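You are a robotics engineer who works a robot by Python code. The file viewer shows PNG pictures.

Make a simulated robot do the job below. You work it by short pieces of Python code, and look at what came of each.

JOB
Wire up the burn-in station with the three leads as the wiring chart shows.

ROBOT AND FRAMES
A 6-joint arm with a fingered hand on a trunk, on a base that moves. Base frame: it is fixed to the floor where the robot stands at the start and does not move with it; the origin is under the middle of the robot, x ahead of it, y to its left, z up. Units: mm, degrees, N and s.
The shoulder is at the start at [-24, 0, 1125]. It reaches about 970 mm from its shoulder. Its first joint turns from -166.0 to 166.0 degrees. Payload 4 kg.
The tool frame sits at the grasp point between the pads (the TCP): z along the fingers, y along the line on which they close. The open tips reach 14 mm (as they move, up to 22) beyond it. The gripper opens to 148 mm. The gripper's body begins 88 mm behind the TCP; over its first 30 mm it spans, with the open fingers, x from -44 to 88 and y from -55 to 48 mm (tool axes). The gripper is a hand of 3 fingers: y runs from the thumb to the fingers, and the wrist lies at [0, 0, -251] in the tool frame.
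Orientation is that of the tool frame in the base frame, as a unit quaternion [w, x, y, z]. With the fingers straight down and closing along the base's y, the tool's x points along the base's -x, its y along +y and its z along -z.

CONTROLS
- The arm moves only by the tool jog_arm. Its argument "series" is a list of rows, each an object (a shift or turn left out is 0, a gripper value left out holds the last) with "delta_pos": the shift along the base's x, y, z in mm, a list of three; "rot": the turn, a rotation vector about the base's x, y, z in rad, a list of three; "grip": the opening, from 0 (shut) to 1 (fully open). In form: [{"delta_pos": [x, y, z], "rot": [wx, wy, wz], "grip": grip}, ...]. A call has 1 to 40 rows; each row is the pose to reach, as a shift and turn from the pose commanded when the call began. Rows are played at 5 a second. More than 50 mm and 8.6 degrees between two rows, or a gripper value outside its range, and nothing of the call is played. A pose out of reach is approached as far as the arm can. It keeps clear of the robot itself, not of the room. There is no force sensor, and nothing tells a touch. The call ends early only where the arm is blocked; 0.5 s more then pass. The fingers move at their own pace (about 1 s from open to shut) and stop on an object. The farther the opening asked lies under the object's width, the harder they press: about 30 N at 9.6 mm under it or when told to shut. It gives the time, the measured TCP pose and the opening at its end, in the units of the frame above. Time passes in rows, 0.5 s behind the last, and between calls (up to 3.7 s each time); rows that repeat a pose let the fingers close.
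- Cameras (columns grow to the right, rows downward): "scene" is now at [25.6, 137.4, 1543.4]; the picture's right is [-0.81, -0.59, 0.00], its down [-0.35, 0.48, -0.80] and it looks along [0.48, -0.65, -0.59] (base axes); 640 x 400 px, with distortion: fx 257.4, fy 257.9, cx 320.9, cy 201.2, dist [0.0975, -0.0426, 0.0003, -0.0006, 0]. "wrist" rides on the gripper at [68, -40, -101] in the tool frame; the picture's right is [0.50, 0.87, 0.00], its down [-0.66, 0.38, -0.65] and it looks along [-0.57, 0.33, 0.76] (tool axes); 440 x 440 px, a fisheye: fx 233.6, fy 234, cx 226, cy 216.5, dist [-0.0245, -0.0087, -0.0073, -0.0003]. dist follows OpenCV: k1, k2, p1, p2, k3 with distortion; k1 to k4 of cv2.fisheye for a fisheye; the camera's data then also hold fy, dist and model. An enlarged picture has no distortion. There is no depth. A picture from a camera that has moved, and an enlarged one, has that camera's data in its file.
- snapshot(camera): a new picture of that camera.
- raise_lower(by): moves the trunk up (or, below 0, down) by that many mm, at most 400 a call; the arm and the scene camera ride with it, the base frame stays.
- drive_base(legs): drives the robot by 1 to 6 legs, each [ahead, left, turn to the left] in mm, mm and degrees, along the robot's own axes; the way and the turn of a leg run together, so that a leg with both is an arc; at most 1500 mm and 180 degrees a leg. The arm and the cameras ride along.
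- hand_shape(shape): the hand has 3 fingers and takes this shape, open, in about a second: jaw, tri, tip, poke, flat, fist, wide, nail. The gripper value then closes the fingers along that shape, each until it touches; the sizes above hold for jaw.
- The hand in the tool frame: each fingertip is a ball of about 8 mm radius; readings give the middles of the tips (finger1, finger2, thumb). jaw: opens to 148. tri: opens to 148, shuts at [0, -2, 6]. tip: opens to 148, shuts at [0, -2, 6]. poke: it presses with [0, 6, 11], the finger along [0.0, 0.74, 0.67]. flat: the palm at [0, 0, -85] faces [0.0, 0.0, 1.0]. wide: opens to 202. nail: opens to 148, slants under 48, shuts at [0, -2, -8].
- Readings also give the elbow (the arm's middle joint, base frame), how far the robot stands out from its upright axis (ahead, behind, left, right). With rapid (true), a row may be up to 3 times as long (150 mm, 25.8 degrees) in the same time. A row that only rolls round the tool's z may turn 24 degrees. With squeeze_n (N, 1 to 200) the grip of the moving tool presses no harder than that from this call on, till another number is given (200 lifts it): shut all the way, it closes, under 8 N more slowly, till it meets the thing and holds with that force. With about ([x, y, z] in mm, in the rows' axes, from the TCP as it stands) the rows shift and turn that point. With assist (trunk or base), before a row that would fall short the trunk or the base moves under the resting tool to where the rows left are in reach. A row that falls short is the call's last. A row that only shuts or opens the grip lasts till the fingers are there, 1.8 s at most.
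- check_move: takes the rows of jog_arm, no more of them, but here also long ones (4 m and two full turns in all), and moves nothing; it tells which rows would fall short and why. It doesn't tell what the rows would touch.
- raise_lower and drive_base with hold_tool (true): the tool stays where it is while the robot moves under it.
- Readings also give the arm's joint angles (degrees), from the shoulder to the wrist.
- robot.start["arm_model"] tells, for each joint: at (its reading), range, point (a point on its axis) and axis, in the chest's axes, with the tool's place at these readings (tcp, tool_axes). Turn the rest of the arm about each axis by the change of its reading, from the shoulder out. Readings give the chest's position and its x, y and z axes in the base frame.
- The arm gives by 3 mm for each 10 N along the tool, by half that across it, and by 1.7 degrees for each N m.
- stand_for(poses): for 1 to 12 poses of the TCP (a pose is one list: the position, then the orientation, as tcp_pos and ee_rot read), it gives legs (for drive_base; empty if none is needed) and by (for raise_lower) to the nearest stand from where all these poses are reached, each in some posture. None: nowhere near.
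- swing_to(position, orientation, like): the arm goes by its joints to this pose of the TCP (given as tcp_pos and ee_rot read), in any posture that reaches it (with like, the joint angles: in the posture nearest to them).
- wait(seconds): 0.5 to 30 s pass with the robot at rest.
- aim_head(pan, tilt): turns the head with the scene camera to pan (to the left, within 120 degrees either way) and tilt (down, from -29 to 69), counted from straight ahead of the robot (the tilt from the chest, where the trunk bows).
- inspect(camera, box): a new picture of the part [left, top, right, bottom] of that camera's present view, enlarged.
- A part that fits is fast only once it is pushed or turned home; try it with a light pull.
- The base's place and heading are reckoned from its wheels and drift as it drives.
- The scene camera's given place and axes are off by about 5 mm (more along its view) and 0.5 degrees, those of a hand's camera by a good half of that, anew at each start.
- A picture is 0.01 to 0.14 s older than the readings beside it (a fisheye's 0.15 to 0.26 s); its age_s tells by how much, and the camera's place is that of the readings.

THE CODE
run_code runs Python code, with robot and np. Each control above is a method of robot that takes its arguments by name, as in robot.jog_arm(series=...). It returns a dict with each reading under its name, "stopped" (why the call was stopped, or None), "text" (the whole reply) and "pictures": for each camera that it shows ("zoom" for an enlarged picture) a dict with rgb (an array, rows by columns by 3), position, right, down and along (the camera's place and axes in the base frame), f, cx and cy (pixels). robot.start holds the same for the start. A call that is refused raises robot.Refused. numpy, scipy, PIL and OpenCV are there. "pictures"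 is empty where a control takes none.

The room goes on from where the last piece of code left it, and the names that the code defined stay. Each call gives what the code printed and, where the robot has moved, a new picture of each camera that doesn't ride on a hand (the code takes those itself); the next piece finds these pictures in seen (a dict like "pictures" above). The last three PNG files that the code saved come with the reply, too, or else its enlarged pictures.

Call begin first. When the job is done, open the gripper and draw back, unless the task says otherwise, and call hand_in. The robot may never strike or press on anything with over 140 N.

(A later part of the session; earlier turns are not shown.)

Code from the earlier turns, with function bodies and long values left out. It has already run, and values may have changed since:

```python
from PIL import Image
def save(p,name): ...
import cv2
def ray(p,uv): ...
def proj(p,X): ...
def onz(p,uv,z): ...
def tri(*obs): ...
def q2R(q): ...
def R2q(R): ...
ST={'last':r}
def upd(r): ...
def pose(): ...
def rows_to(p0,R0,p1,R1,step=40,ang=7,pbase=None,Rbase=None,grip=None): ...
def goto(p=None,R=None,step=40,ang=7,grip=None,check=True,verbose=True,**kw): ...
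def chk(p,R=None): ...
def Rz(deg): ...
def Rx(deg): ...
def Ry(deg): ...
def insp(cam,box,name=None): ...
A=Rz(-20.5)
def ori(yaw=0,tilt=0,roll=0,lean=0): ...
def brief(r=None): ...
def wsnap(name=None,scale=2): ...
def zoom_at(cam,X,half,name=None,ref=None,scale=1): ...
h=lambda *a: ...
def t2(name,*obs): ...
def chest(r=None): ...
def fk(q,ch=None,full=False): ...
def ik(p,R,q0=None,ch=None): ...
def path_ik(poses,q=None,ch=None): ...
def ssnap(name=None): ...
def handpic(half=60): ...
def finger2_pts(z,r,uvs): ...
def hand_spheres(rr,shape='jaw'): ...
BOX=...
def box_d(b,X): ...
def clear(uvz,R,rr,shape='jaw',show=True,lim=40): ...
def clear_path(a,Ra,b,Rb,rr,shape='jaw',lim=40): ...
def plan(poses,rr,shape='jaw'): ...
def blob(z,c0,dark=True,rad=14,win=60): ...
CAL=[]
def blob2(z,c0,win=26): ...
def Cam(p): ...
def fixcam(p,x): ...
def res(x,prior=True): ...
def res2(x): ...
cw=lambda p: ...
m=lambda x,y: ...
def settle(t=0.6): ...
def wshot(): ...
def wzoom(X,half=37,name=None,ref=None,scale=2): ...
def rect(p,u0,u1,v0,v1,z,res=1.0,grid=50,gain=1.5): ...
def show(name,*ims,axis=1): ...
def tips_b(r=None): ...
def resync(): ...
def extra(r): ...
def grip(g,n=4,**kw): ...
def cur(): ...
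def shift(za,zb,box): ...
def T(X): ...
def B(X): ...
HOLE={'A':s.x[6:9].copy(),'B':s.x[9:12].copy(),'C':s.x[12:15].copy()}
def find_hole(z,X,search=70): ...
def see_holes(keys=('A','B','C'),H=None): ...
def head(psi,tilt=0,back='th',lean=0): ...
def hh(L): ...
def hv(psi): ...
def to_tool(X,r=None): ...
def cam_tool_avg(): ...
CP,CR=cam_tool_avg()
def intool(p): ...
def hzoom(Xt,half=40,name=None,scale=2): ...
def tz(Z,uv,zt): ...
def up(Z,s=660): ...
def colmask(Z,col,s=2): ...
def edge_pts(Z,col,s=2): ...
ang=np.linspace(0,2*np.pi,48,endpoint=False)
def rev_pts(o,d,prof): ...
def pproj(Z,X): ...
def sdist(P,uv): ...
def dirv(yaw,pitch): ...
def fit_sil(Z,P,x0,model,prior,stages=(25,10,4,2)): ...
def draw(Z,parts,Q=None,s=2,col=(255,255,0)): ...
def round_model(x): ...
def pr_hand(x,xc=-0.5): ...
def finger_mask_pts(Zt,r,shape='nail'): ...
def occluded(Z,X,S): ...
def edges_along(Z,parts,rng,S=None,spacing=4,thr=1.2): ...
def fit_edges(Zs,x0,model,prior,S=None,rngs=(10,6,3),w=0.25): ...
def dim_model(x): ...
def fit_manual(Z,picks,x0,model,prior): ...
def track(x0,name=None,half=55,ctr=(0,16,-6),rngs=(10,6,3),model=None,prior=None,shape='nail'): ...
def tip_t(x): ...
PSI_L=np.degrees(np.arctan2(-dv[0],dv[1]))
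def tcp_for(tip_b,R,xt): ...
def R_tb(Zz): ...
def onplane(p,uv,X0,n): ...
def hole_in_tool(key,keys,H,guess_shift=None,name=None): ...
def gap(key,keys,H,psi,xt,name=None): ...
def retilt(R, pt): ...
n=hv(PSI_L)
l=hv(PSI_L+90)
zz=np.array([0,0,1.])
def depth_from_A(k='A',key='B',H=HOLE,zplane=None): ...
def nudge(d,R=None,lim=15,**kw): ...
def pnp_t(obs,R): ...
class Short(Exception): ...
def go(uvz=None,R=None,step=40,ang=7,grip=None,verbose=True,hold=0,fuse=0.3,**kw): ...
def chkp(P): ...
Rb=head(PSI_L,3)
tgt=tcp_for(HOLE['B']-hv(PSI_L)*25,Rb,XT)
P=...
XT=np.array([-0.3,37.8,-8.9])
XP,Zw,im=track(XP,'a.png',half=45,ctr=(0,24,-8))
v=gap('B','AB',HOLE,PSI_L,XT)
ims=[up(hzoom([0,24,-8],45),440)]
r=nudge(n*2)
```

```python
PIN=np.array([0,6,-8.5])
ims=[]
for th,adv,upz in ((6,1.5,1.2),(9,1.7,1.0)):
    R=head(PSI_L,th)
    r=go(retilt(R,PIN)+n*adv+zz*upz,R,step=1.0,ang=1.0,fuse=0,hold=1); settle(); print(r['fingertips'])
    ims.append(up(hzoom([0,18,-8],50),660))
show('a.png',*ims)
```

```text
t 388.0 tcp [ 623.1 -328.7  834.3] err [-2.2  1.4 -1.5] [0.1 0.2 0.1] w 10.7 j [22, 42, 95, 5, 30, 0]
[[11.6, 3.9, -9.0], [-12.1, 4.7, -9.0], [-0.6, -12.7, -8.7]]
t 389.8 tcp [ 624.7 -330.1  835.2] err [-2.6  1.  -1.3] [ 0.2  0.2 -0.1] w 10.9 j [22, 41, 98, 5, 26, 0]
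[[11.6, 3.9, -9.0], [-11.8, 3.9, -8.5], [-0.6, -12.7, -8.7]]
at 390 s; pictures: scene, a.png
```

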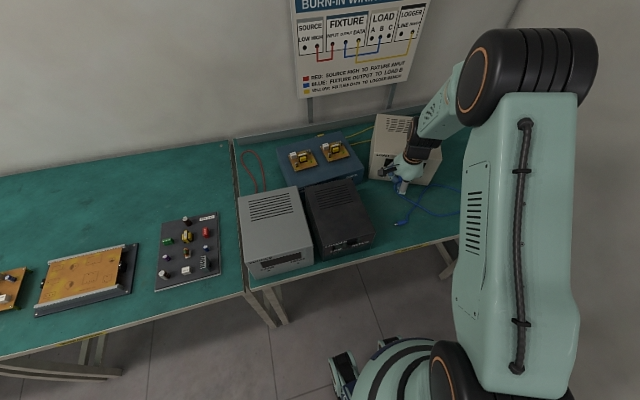

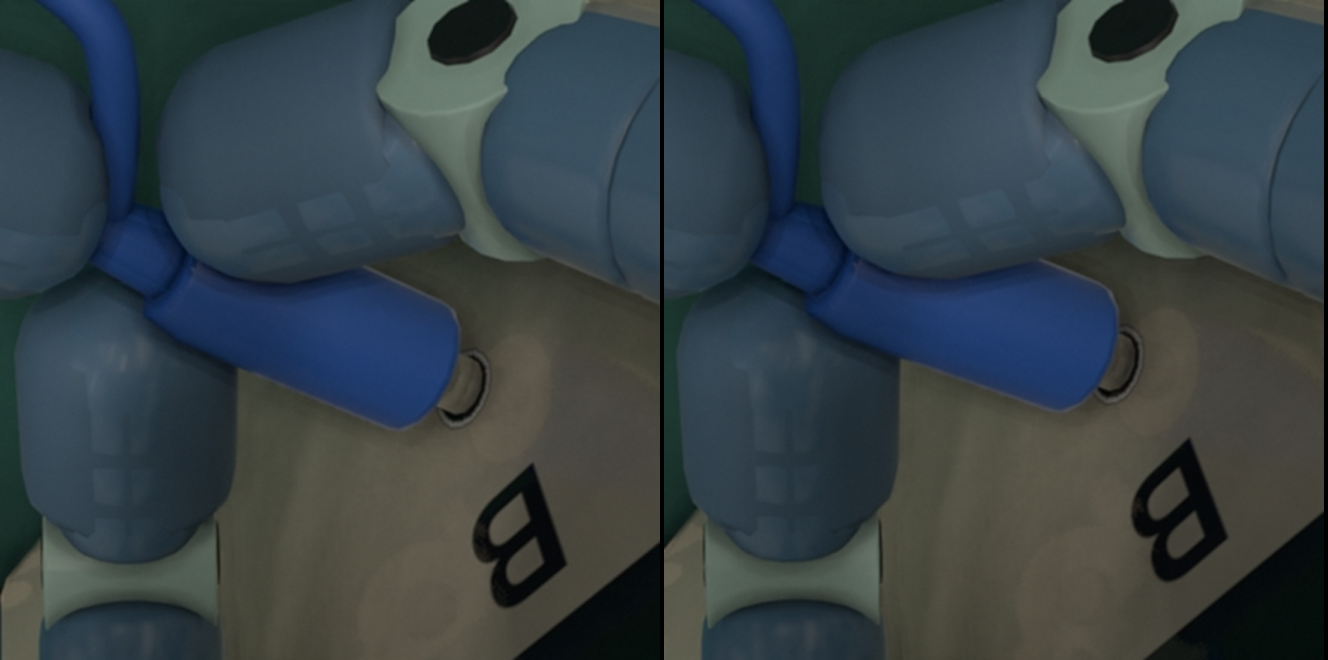

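```python
def body_model(x): return round_model(x)[:2]
def pr_loose(x):
    d=dirv(x[3],x[4]); pin=x[:3]+d*(5-x[1])/d[1]
    return [(pin[0]+0.2)/0.6,(pin[2]+8.2)/1.5,(x[3]-90)/6,x[4]/20]
XP2,Zw,im=track(XP+[0,-0.5,2,0,6],'a.png',half=50,ctr=(0,18,-8),model=body_model,prior=pr_loose)
o,t=see_holes(('A',))
Rt=R_tb(Zw); ring=(np.array([1118-664,364])+0.5)/1.5-0.5
tt,e=pnp_t([(o['A'][0],o['A'][1],HOLE['A']),(Zw,ring,HOLE['B'])],Rt); Bt=Rt@HOLE['B']+tt; print(Bt,e)
vv=Rt.T@(Bt-XP2[:3]); print('hole - shoulder',vv@n,vv@l,vv[2],'plug dir',np.degrees(np.arcsin((Rt.T@dirv(*XP2[3:]))[2])),np.degrees(np.arcsin((Rt.T@dirv(*XP2[3:]))@l)))
S,N=hand_spheres(13,'nail'); dpl=(Bt-S[:,:3])@(Rt@n)-S[:,3]; i=np.argsort([d if N[j][0]=='f' and N[j]!='flange' else 99 for j,d in enumerate(dpl)])[0]; print('knuckle clearance',dpl[i],N[i])
w=wsnap('b.png')
```

```text
plug in hand [-0.82, 29.27, -4.28, 91.5, 6.72] med 0.21 n 85 tips [[11.6, 3.9, -9.0], [-11.8, 3.9, -8.5], [-0.6, -12.7, -8.7]]
[-0.3 33.8 -5.2] [0.1, 0.1]
hole - shoulder 4.331547269196173 0.4898751825955973 1.5537885700758511 plug dir 2.0805715915890706 -1.569173436951237
knuckle clearance 3.6420712095367094 f1.0
at 392 s; pictures: scene, a.png, b.png
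```

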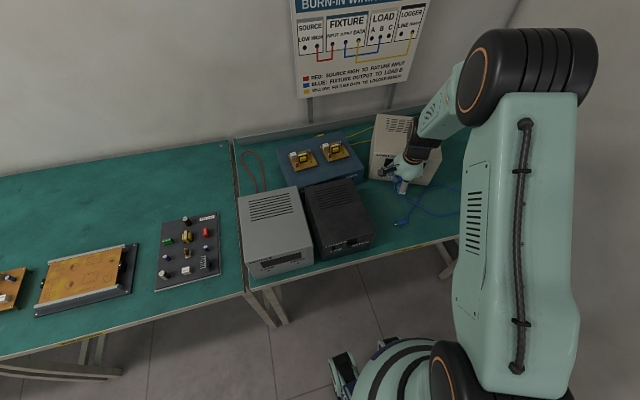

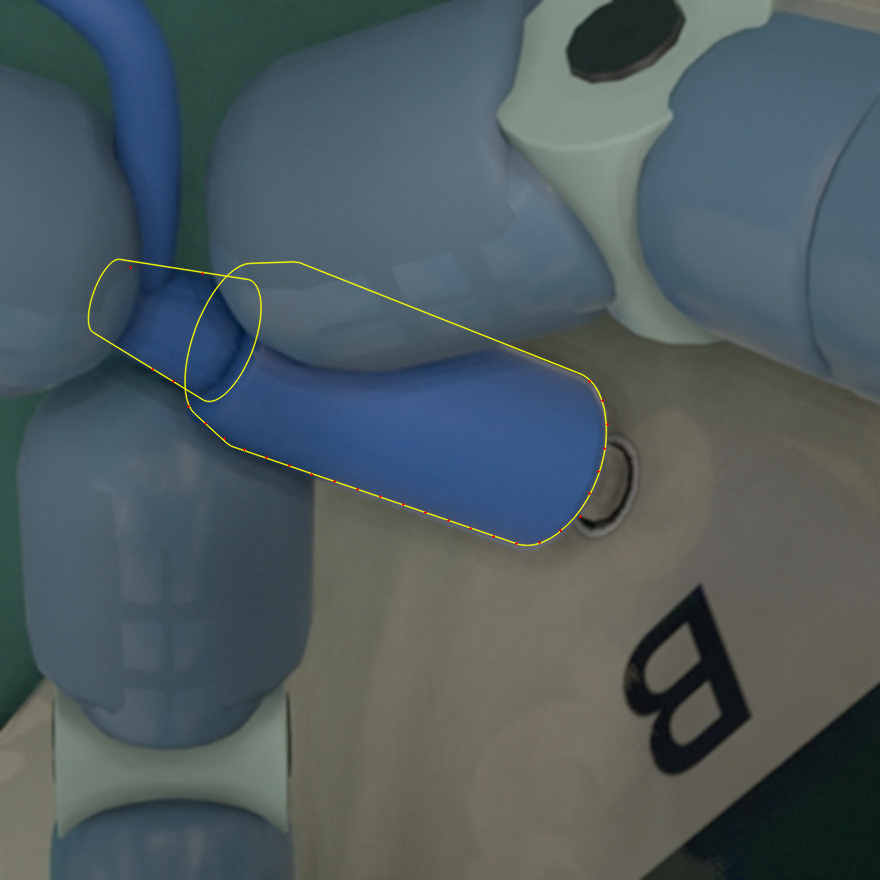

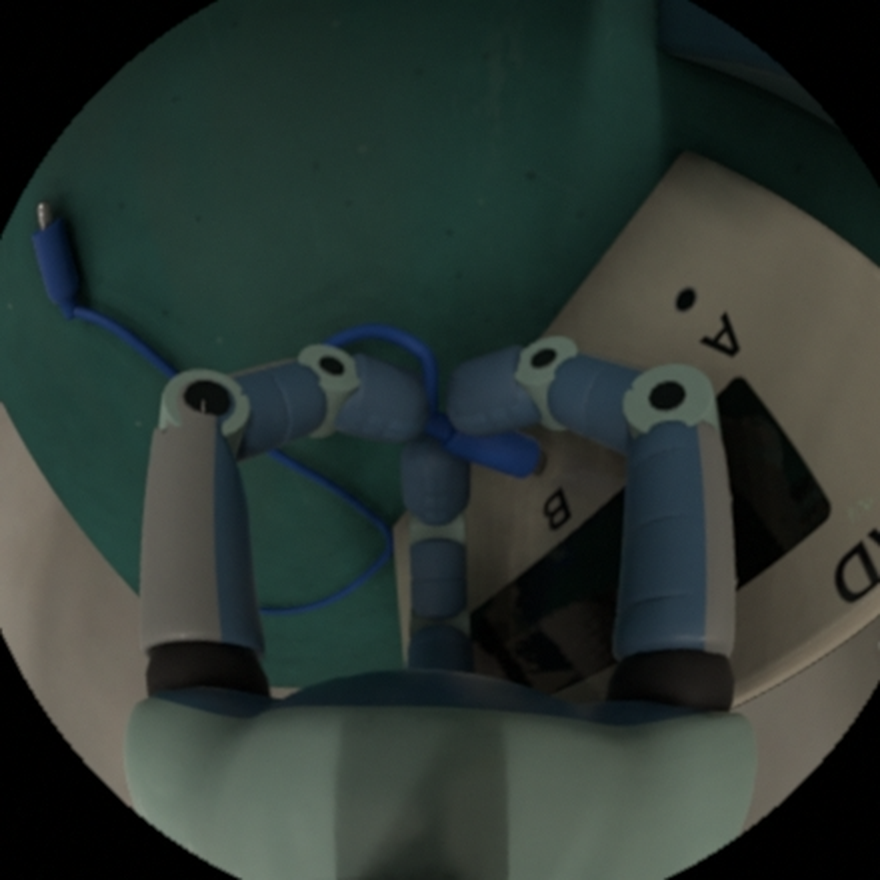

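```python
ims=[]
for th,adv,upz in ((12,2.2,0.8),(14,2.2,0.2)):
    R=head(PSI_L,th)
    r=go(retilt(R,PIN)+n*adv+zz*upz,R,step=1.0,ang=1.0,fuse=0,hold=1); settle(); print(r['fingertips'])
    ims.append(up(hzoom([0,18,-8],50),660))
show('a.png',*ims)
o,t=see_holes(('A',)); z,uv=o['A']; print(onplane(z,uv,HOLE['A'],n),HOLE['A'])
```

```text
t 392.4 tcp [ 625.  -329.5  835.1] err [-4.7  2.7 -2. ] [-0.2  0.3  0.1] w 10.8 j [21, 40, 100, 4, 21, 1]
[[11.5, 2.7, -8.9], [-11.8, 3.9, -8.5], [-0.6, -12.7, -8.7]]
t 393.9 tcp [ 626.4 -330.1  836. ] err [-5.6  3.2 -1.1] [0.4 0.5 0.1] w 11.0 j [22, 40, 101, 6, 18, -1]
[[11.5, 2.7, -8.9], [-11.8, 3.9, -8.5], [-0.4, -14.0, -9.0]]
[ 681.5 -283.7  845.8] [ 680.9 -285.1  844.9]
at 395 s; pictures: scene, a.png
```

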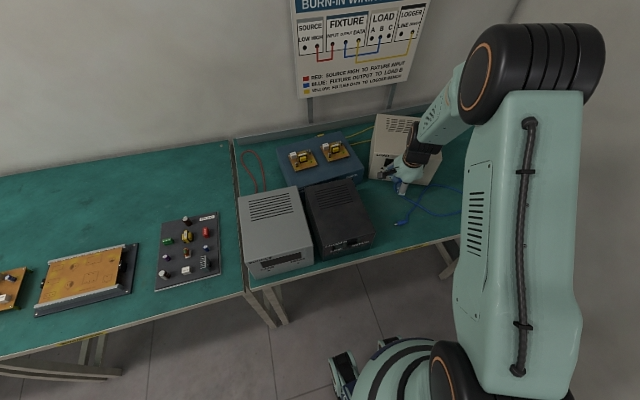

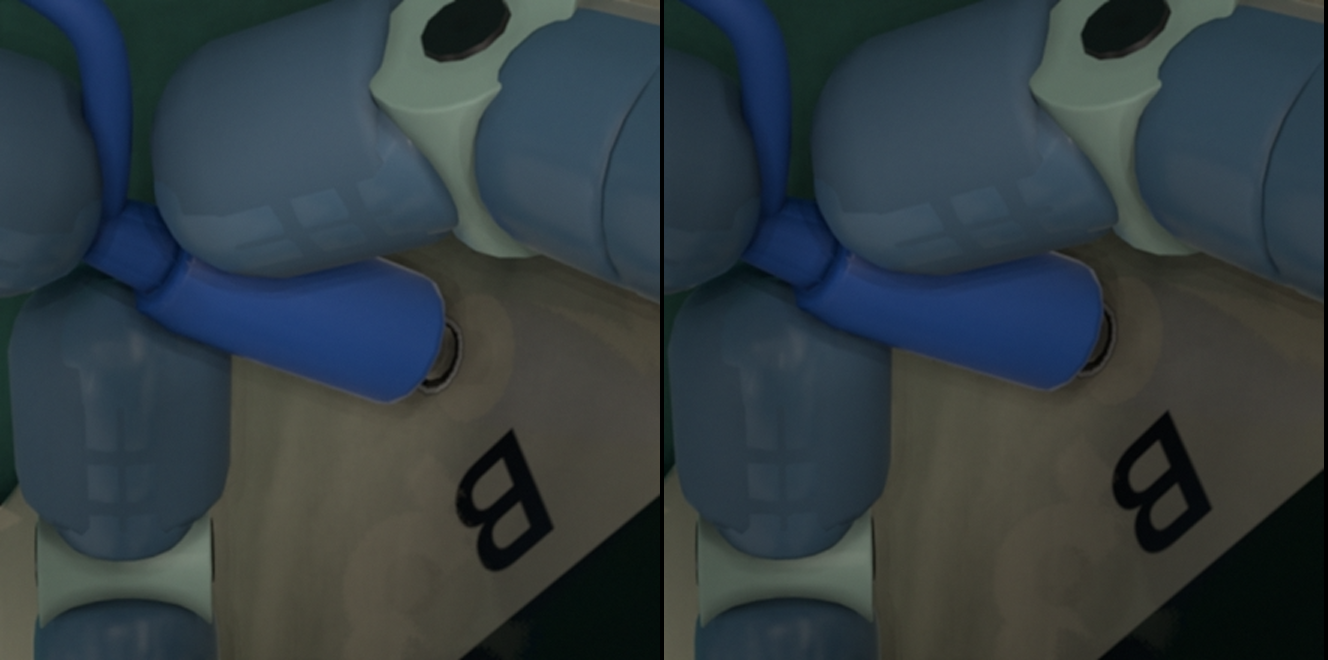

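```python
XP2,Zw,im=track(XP2+[0,-1.5,2,0,4],'a.png',half=37,ctr=(0,24,-4),model=body_model,prior=pr_loose)
Zr=hzoom([0,28,-3],20,'b.png')
Zs=zoom_at('scene',cur()+hv(PSI_L)*20,55,'c.png',None,2)
```

```text
plug in hand [-1.02, 27.91, -2.0, 92.34, 11.17] med 0.18 n 91 tips [[11.5, 2.7, -8.9], [-11.8, 3.9, -8.5], [-0.4, -14.0, -9.0]]
at 396 s; pictures: scene, a.png, b.png, c.png
```

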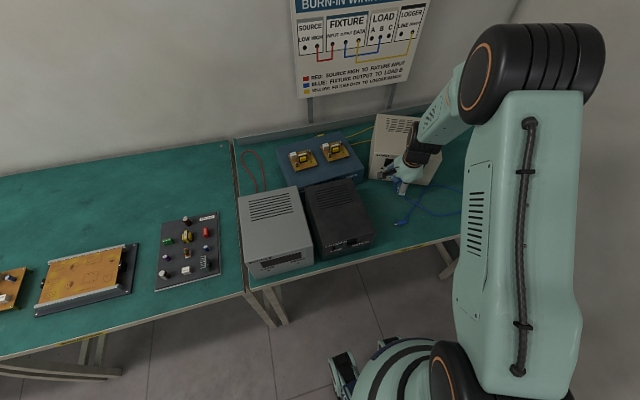

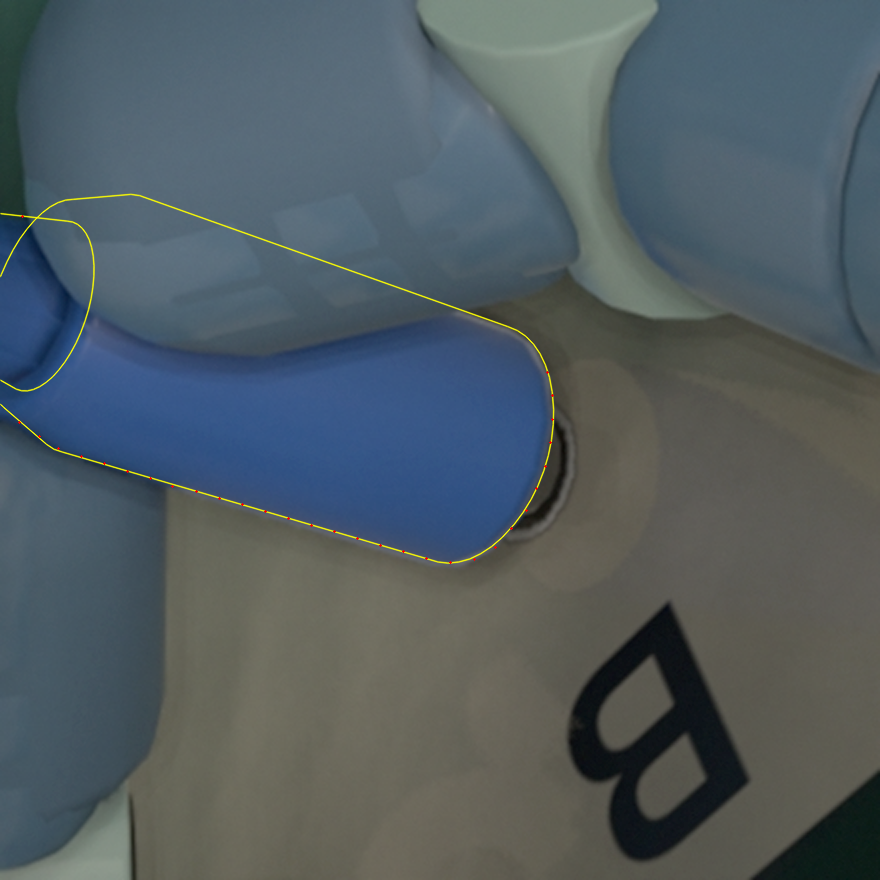

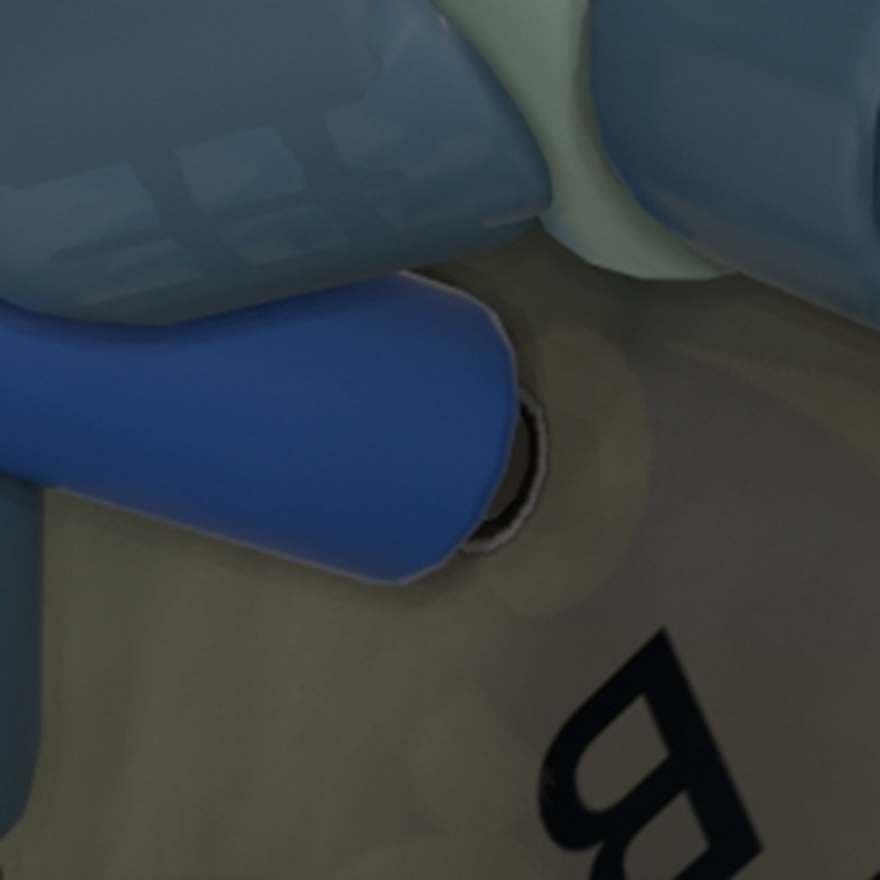

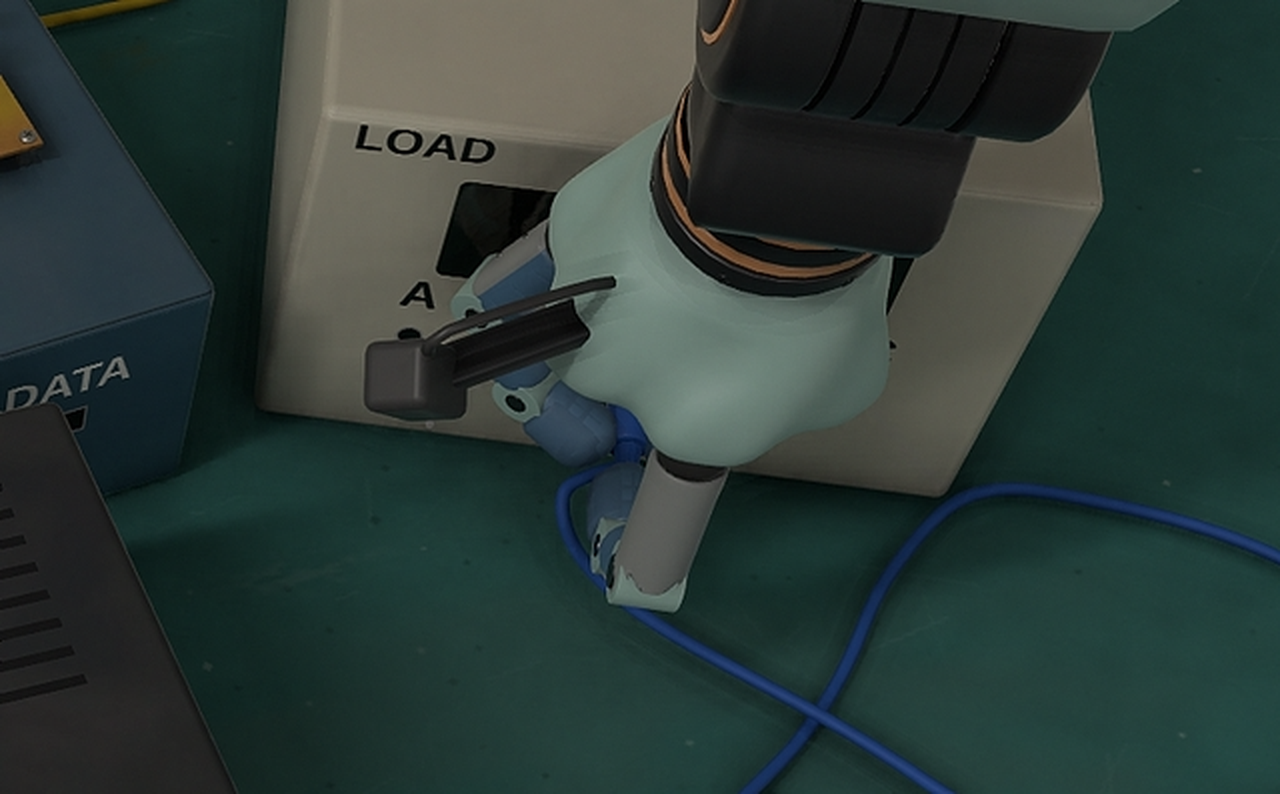

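```python
print(ST['last']['chest position'],ST['last']['robot x, y, heading'])
def ring_model(c,Rt,nb,r=3.9):
    e1=Rt@np.cross(nb,[0,0,1.]); e2=Rt@np.array([0,0,1.]); return c+r*(np.outer(np.cos(ang),e1)+np.outer(np.sin(ang),e2))
# panel tracking: letter B as a second landmark beside hole A
def letter_c(Zz,c0,win=70):
    g=cv2.GaussianBlur(Zz['rgb'].astype(np.float32).mean(2),(0,0),1.0); x0,y0=int(max(0,c0[0]-win)),int(max(0,c0[1]-win)); sub=g[y0:int(c0[1]+win),x0:int(c0[0]+win)]
    m=(sub<(np.percentile(sub,70)+np.percentile(sub,2))/2).astype(np.uint8); nn,lab,st,cen=cv2.connectedComponentsWithStats(m)
    i=min([i for i in range(1,nn) if st[i,4]>150],key=lambda i:np.linalg.norm(cen[i]+[x0,y0]-c0)); return cen[i]+[x0,y0]
cb=[c for c in CAL if c['k']=='B' and c['i']==2][0]; zb=cw(cb['z']); lc=letter_c(zb,np.array([(316-220)*2,(374-220)*2]),45)
def onplane0(p,uv,X0,nb):
    d=ray(p,uv)@A; o_=p['position']@A; return o_+d*((X0-o_)@nb)/(d@nb)
LB=HOLE['B']+onplane0(zb,lc,HOLE['B'],n)-onplane0(zb,cb['uv'],HOLE['B'],n); print(LB-HOLE['B'])
def status(name=None):
    global XP2
    XP2,Zw,im=track(XP2,None,half=50,ctr=(0,20,-6),model=body_model,prior=pr_loose)
    o,t=see_holes(('A',)); Rt=R_tb(Zw); lc=letter_c(Zw,proj(Zw,B(LB)),60)
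    tt,e=pnp_t([(o['A'][0],o['A'][1],HOLE['A']),(Zw,lc,LB)],Rt); Bt=Rt@HOLE['B']+tt
    d=dirv(*XP2[3:]); vv=Rt.T@(Bt-XP2[:3]); db=Rt.T@d
    # gap as seen in the picture, along the plug's axis
    rv=(Bt-CP)/np.linalg.norm(Bt-CP); M=np.array([d,-rv]).T; g=np.linalg.lstsq(M,CP-XP2[:3],rcond=None)[0][0]
    print('   hole-shoulder %.2f %.2f %.2f'%(vv@n,vv@l,vv[2]),'gap %.2f'%g,'pitch %.1f yaw %.1f'%(np.degrees(np.arcsin(db[2])),np.degrees(np.arcsin(db@l))),e,'lag %.1f'%((cur()-T(ST['last']['tcp_pos']))@n))
    uv=pproj(intool(Zw),ring_model(Bt,Rt,n)); cv2.polylines(im,[np.round(((uv+0.5)*2-0.5)*8).astype(np.int32)],True,(0,255,0),1,cv2.LINE_AA,3)
    return im
i1=status()
nudge(-n*2.5+zz*1.0-l*1.0); i2=status()
show('a.png',i1[200:700,250:850],i2[200:700,250:850])
```

```text
[20.3, -136.5, 1130.4] [73.6, -157.3, -20.5]
[ 0.2  0.5 18. ]
plug in hand [-0.79, 27.74, -2.04, 91.67, 11.28] med 0.28 n 79 tips [[11.5, 2.7, -8.9], [-11.8, 3.9, -8.5], [-0.4, -14.0, -9.0]]
   hole-shoulder 3.54 0.10 1.19 gap 4.35 pitch 2.1 yaw -1.6 [0.05, 0.05] lag 6.4
t 397.7 tcp [ 625.7 -331.3  837.6] err [-3.6  1.8 -0.5] [0.4 0.5 0.1] w 10.8 j [22, 40, 102, 6, 18, -1]
plug in hand [0.52, 28.26, -1.75, 88.56, 11.12] med 0.26 n 77 tips [[12.3, 3.0, -7.5], [-11.8, 3.9, -8.5], [-0.5, -12.5, -9.6]]
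   hole-shoulder 3.42 0.05 0.61 gap 3.70 pitch 2.4 yaw 1.5 [0.01, 0.01] lag 4.1
at 399 s; pictures: scene, a.png
```

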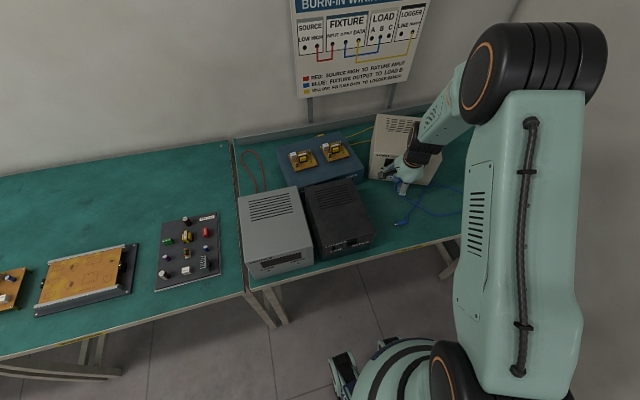

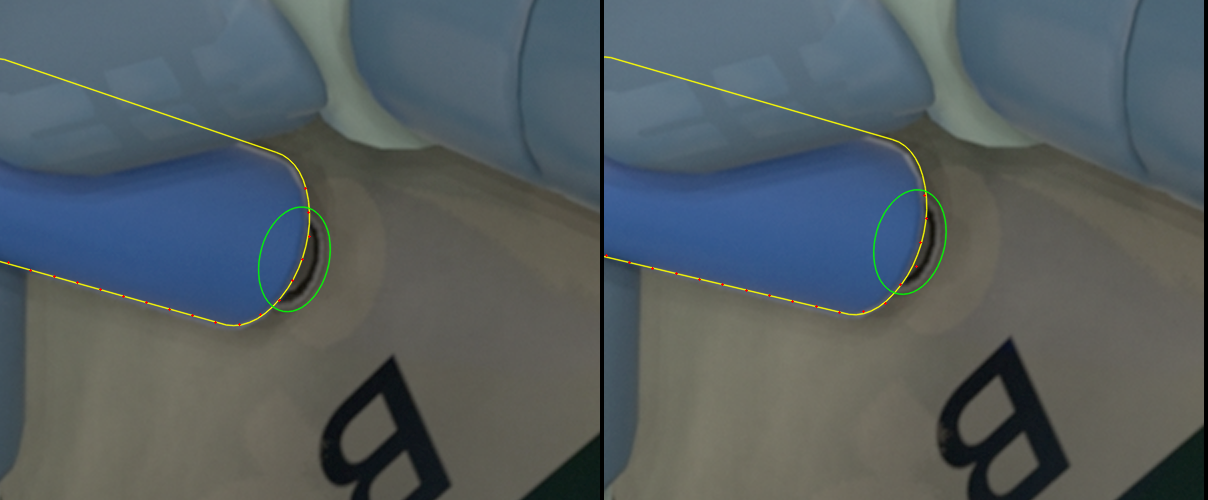

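```python
def wiggle(n,l,adv,amp=1.0,cyc=2,npc=6):
    rows=[];N_=cyc*npc
    for i in range(1,N_+1):
        a=2*np.pi*i/npc; d=n*adv*i/N_+amp*(np.sin(a)*l+(np.sin(a+np.pi/2))*zz)*(0 if i==N_ else 1)
        rows.append({'delta_pos':(A@d).tolist()})
    rows.append(rows[-1]); r=upd(robot.jog_arm(series=rows)); extra(r)
    if r['stopped']: resync(); raise Short()
    ST['cp']=ST['cp']+A@(n*adv); print('err',(np.array(r['tcp_pos'])-ST['cp'])@A)
nudge(zz*0.6+l*0.4)
wiggle(n,l,2.0,1.2); i1=status()
wiggle(n,l,1.5,1.2); i2=status()
show('a.png',i1[200:700,250:850],i2[200:700,250:850])
```

```text
t 399.5 tcp [ 625.9 -330.8  838.1] err [-3.6  2.  -0.6] [0.4 0.5 0.1] w 10.8 j [22, 40, 102, 6, 18, -1]
err [-2.8  1.3 -0. ]
plug in hand [0.01, 27.77, -0.29, 90.32, 14.88] med 0.39 n 76 tips [[12.3, 3.0, -7.5], [-11.8, 3.9, -8.5], [-0.5, -12.5, -9.6]]
   hole-shoulder 2.72 0.26 0.64 gap 3.31 pitch -1.4 yaw -0.3 [0.07, 0.07] lag 3.0
err [-4.5  1.4 -2.3]
plug in hand [-0.03, 27.91, -0.83, 90.42, 13.56] med 0.34 n 77 tips [[12.3, 3.0, -7.5], [-11.8, 3.9, -8.5], [-0.5, -12.5, -9.6]]
   hole-shoulder 1.23 0.29 0.86 gap 1.93 pitch 0.0 yaw -0.3 [0.03, 0.03] lag 4.6
at 407 s; pictures: scene, a.png
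```

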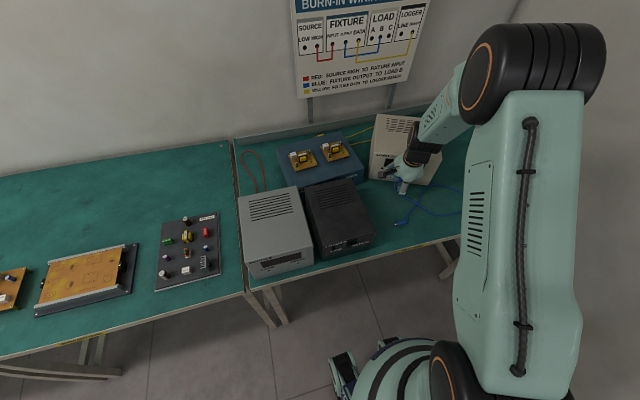

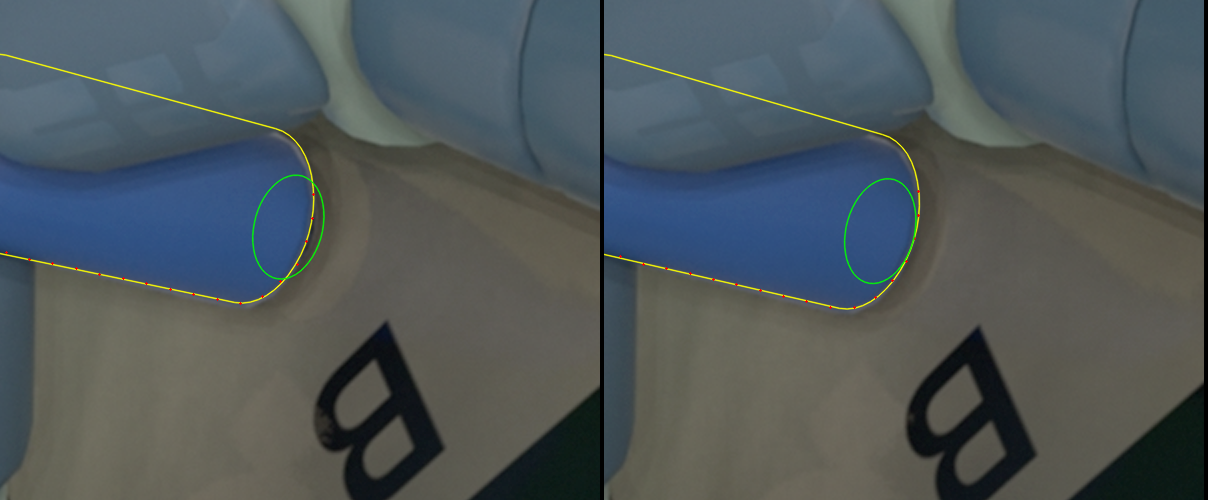

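```python
wiggle(n,l,1.5,1.2); i1=status()
wiggle(n,l,1.0,1.2); i2=status()
show('a.png',i1[200:700,250:850],i2[200:700,250:850])
```

```text
err [-2.9  0.8 -0.9]
plug in hand [0.16, 27.67, -0.35, 89.75, 13.91] med 0.35 n 74 tips [[12.3, 3.0, -7.5], [-11.8, 3.9, -8.5], [-0.5, -12.5, -9.6]]
   hole-shoulder -0.64 0.28 0.68 gap -0.08 pitch -0.4 yaw 0.3 [0.1, 0.1] lag 3.0
err [-3.5  1.  -1.2]
plug in hand [0.26, 27.38, -0.81, 89.4, 13.22] med 0.24 n 73 tips [[12.5, 3.4, -8.5], [-11.8, 3.9, -8.5], [-0.5, -12.5, -9.6]]
   hole-shoulder -0.59 0.27 0.64 gap -0.06 pitch 0.3 yaw 0.7 [0.08, 0.08] lag 3.5
at 415 s; pictures: scene, a.png
```

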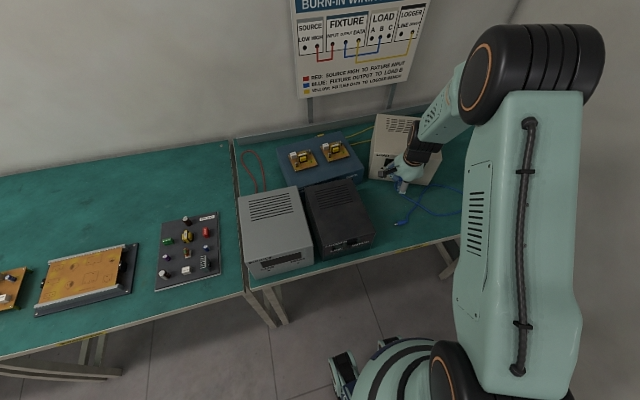

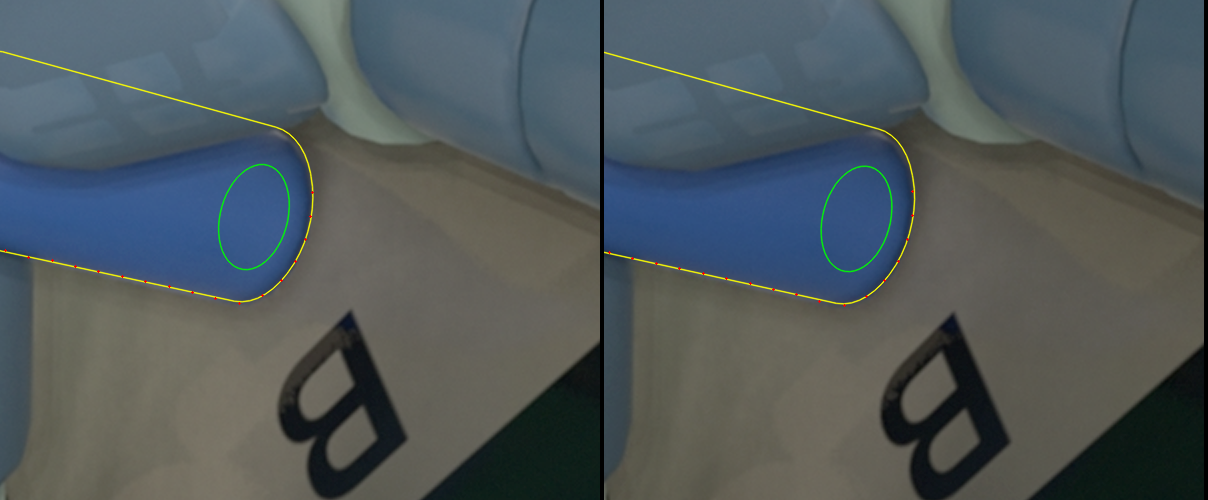

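```python
nudge(-n*3.0-zz*0.8); i1=status()
nudge(-n*1.8); i2=status()
show('a.png',i1[200:700,250:850],i2[200:700,250:850])
```

```text
t 416.0 tcp [ 630.9 -333.9  837.3] err [-1.3  0.1 -0.6] [0.2 0.3 0.1] w 10.8 j [22, 40, 101, 6, 19, -1]
plug in hand [-0.11, 28.08, -0.6, 90.05, 13.89] med 0.33 n 77 tips [[12.5, 3.4, -8.5], [-11.8, 3.9, -8.5], [-0.5, -12.5, -9.6]]
   hole-shoulder -0.66 0.36 0.83 gap 0.03 pitch -0.3 yaw 0.0 [0.08, 0.08] lag 1.2
t 417.9 tcp [ 630.2 -332.7  837.9] err [-0.4  0.6 -0. ] [0.2 0.1 0.1] w 10.6 j [22, 40, 101, 6, 18, -1]
plug in hand [-0.41, 28.86, -0.35, 90.68, 14.33] med 0.27 n 74 tips [[10.8, 2.5, -7.4], [-11.8, 3.9, -8.5], [-0.4, -12.5, -9.9]]
   hole-shoulder -0.81 0.48 0.99 gap 0.06 pitch -0.5 yaw -0.6 [0.04, 0.04] lag 0.7
at 419 s; pictures: scene, a.png
```

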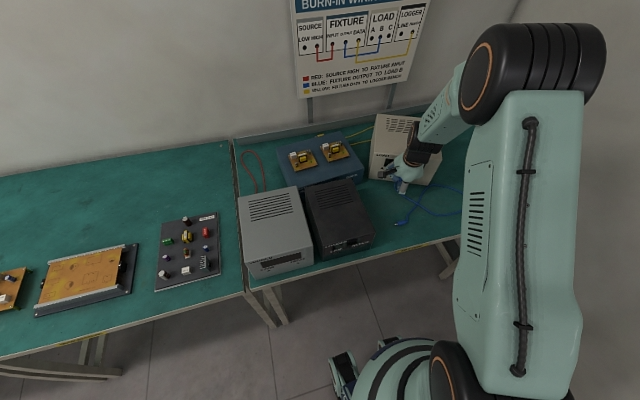

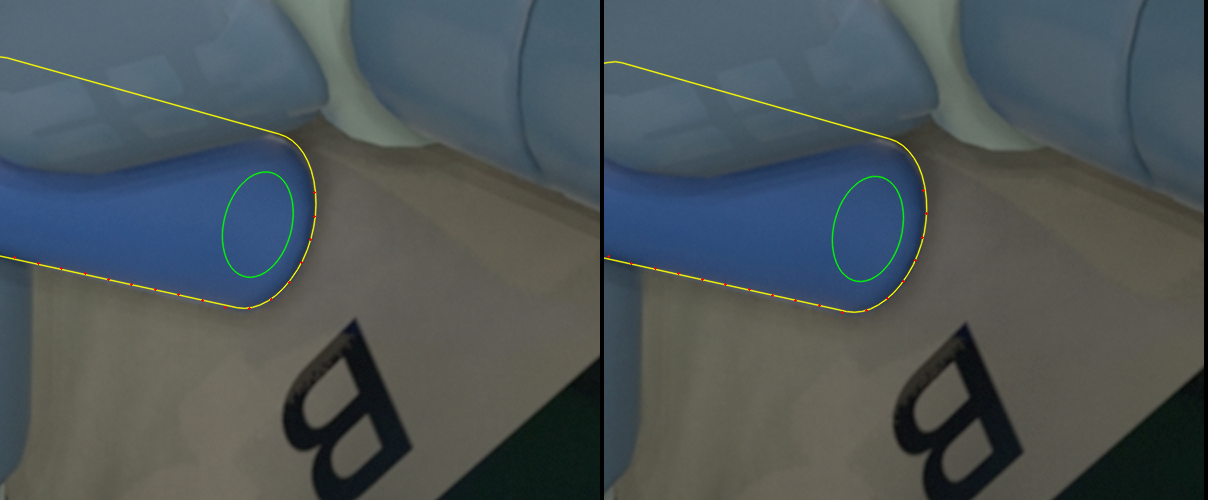

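```python
nudge(-n*1.5); i1=status()
r=grip(0.17,4,squeeze_n=10)
c=cur(); zt_=A.T@ST['cR'][:,2]
nudge(-n*2,step=2)
go(cur()-zt_*25,step=4,fuse=0,hold=1)
settle(); i2=up(hzoom([0,20,15],55),600)
go(cur()-zt_*40-n*15,step=10,hold=1)
show('a.png',i1[200:700,250:850],i2)
Zs=zoom_at('scene',HOLE['B']-n*40,55,'c.png',None,2)
```

```text
t 419.8 tcp [ 629.7 -332.5  837.9] err [ 0.4  0.1 -0. ] [0.1 0.2 0.1] w 10.7 j [22, 40, 102, 6, 18, -1]
plug in hand [0.11, 29.17, -0.79, 89.67, 12.96] med 0.2 n 76 tips [[12.0, 4.4, -8.1], [-12.1, 5.1, -9.0], [-0.4, -12.5, -9.9]]
   hole-shoulder -0.46 0.08 0.52 gap -0.09 pitch 0.9 yaw 0.4 [0.07, 0.07] lag -0.2
w 25.1 [[18.3, 10.1, -7.1], [-18.0, 10.2, -8.2], [0.5, -20.5, -8.3]] tcp [ 629.6 -332.4  837.9]
t 423.2 tcp [ 627.5 -331.7  836.8] err [ 0.1  0.1 -1.1] [0.1 0.1 0.1] w 25.4 j [22, 40, 102, 6, 18, -1]
t 424.9 tcp [ 622.  -327.9  861.9] err [ 0.   1.3 -0.3] [0.1 0.1 0.1] w 25.4 j [22, 36, 104, 6, 20, -1]
t 426.9 tcp [ 598.8 -318.   900.9] err [-0.8  0.5 -0.1] [0.1 0.1 0.1] w 25.4 j [22, 29, 109, 5, 21, 0]
at 427 s; pictures: scene, a.png, c.png
```

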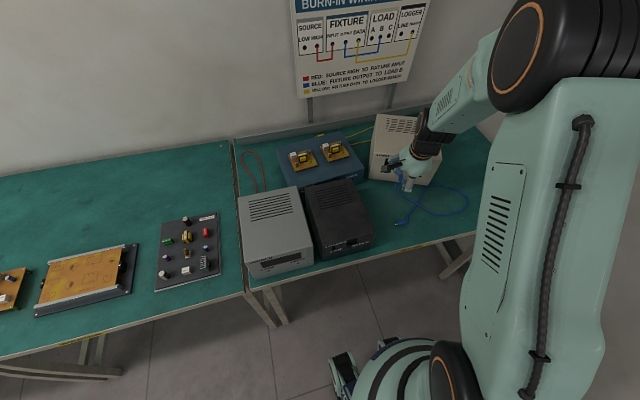

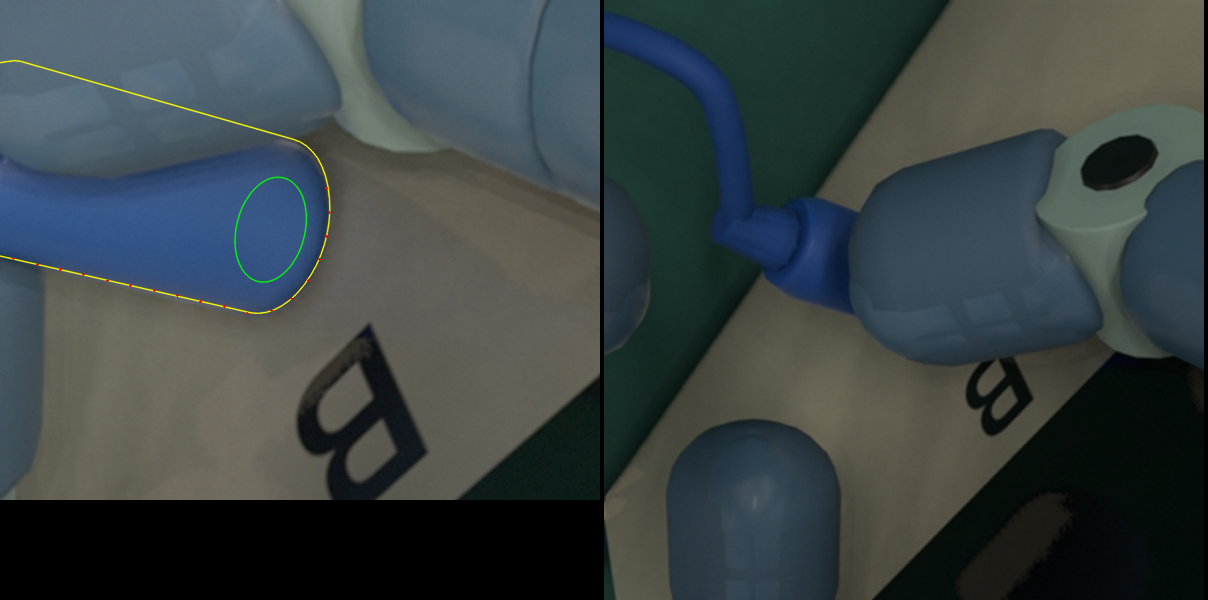

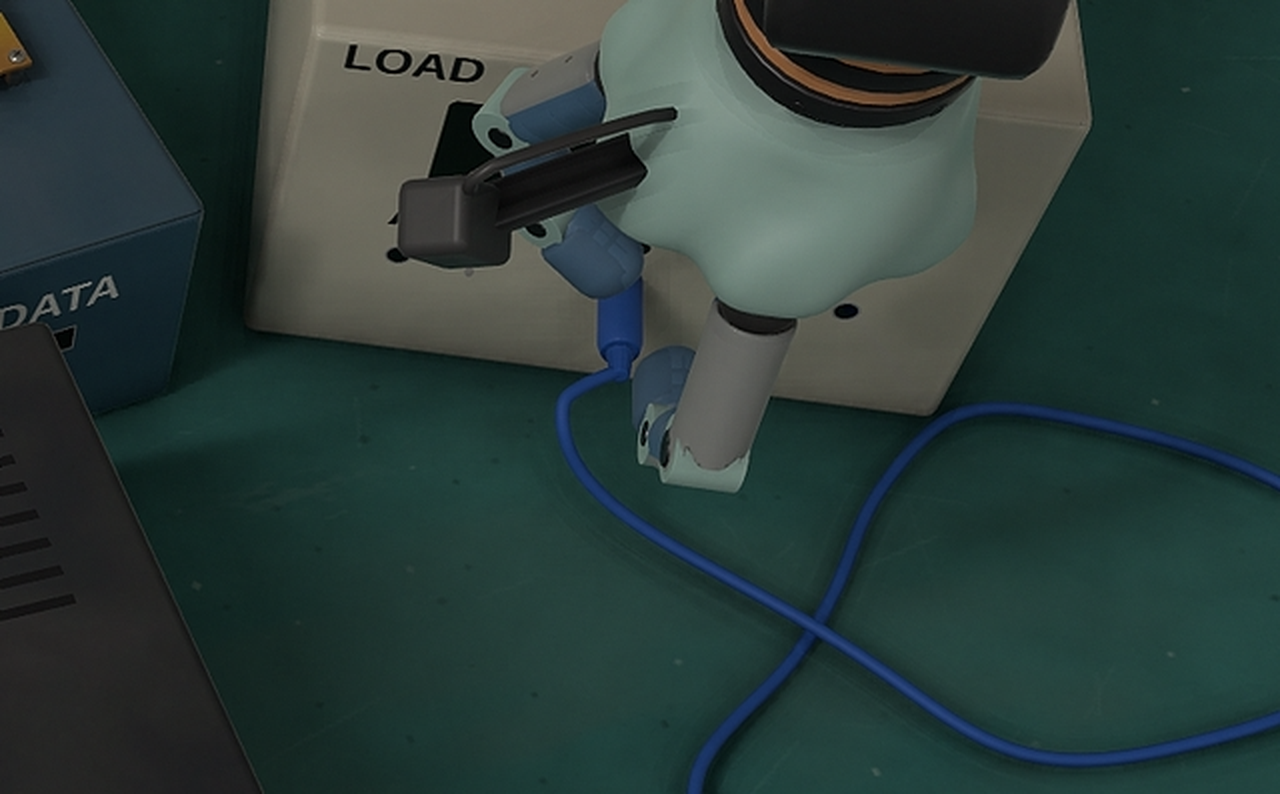

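```python
go([580,-300,1010],head(PSI_L,10),step=20)
upd(robot.hand_shape(shape='jaw'))
P=[([650,-150,1060],ori(0,15,-150)),([780,-140,1050],ori(0,30,-210)),([900,-140,1010],ori(0,38,-210))]
plan(P,82)
if chkp(P):
    for a in P: go(*a)
    Wy=wshot(); Image.fromarray(Wy['rgb']).resize((880,880),Image.LANCZOS).save('a.png')
    Zy=wzoom([930,-140,806],45,'b.png')
    show('c.png',rect(Wy,820,1040,-480,100,806,0.5,20))
```

```text
t 428.6 tcp [ 580.1 -300.2 1009.5] err [ 0.1 -0.2 -0.5] [-0.2 -0.   0.1] w 25.4 j [21, 17, 107, 3, 40, 3]
[ 650. -150. 1060.] [  4.1  14.8   0.  100.4   2.3  42.2  54.6] True
   clear {}
[ 780. -140. 1050.] [  2.5  26.7   0.   86.9   3.1  28.8 115.4] True
   clear {}
[ 900. -140. 1010.] [  2.1  45.    0.   63.    3.3  26.4 115.6] True
   clear {}
8 every row is in reach
t 431.3 tcp [ 649.2 -149.4 1059.4] err [-0.8  0.6 -0.6] [ 0.1  0.  -0.2] w 146.6 j [4, 15, 101, 2, 42, 55]
t 433.6 tcp [ 780.9 -142.  1050. ] err [ 0.9 -2.   0. ] [-0.   0.2  0. ] w 146.6 j [3, 27, 87, 3, 29, 115]
t 434.8 tcp [ 899.6 -141.3 1010.7] err [-0.4 -1.3  0.7] [-0.   0.4 -0.2] w 146.6 j [2, 45, 63, 3, 27, 116]
at 435 s; pictures: scene, a.png, b.png, c.png
```

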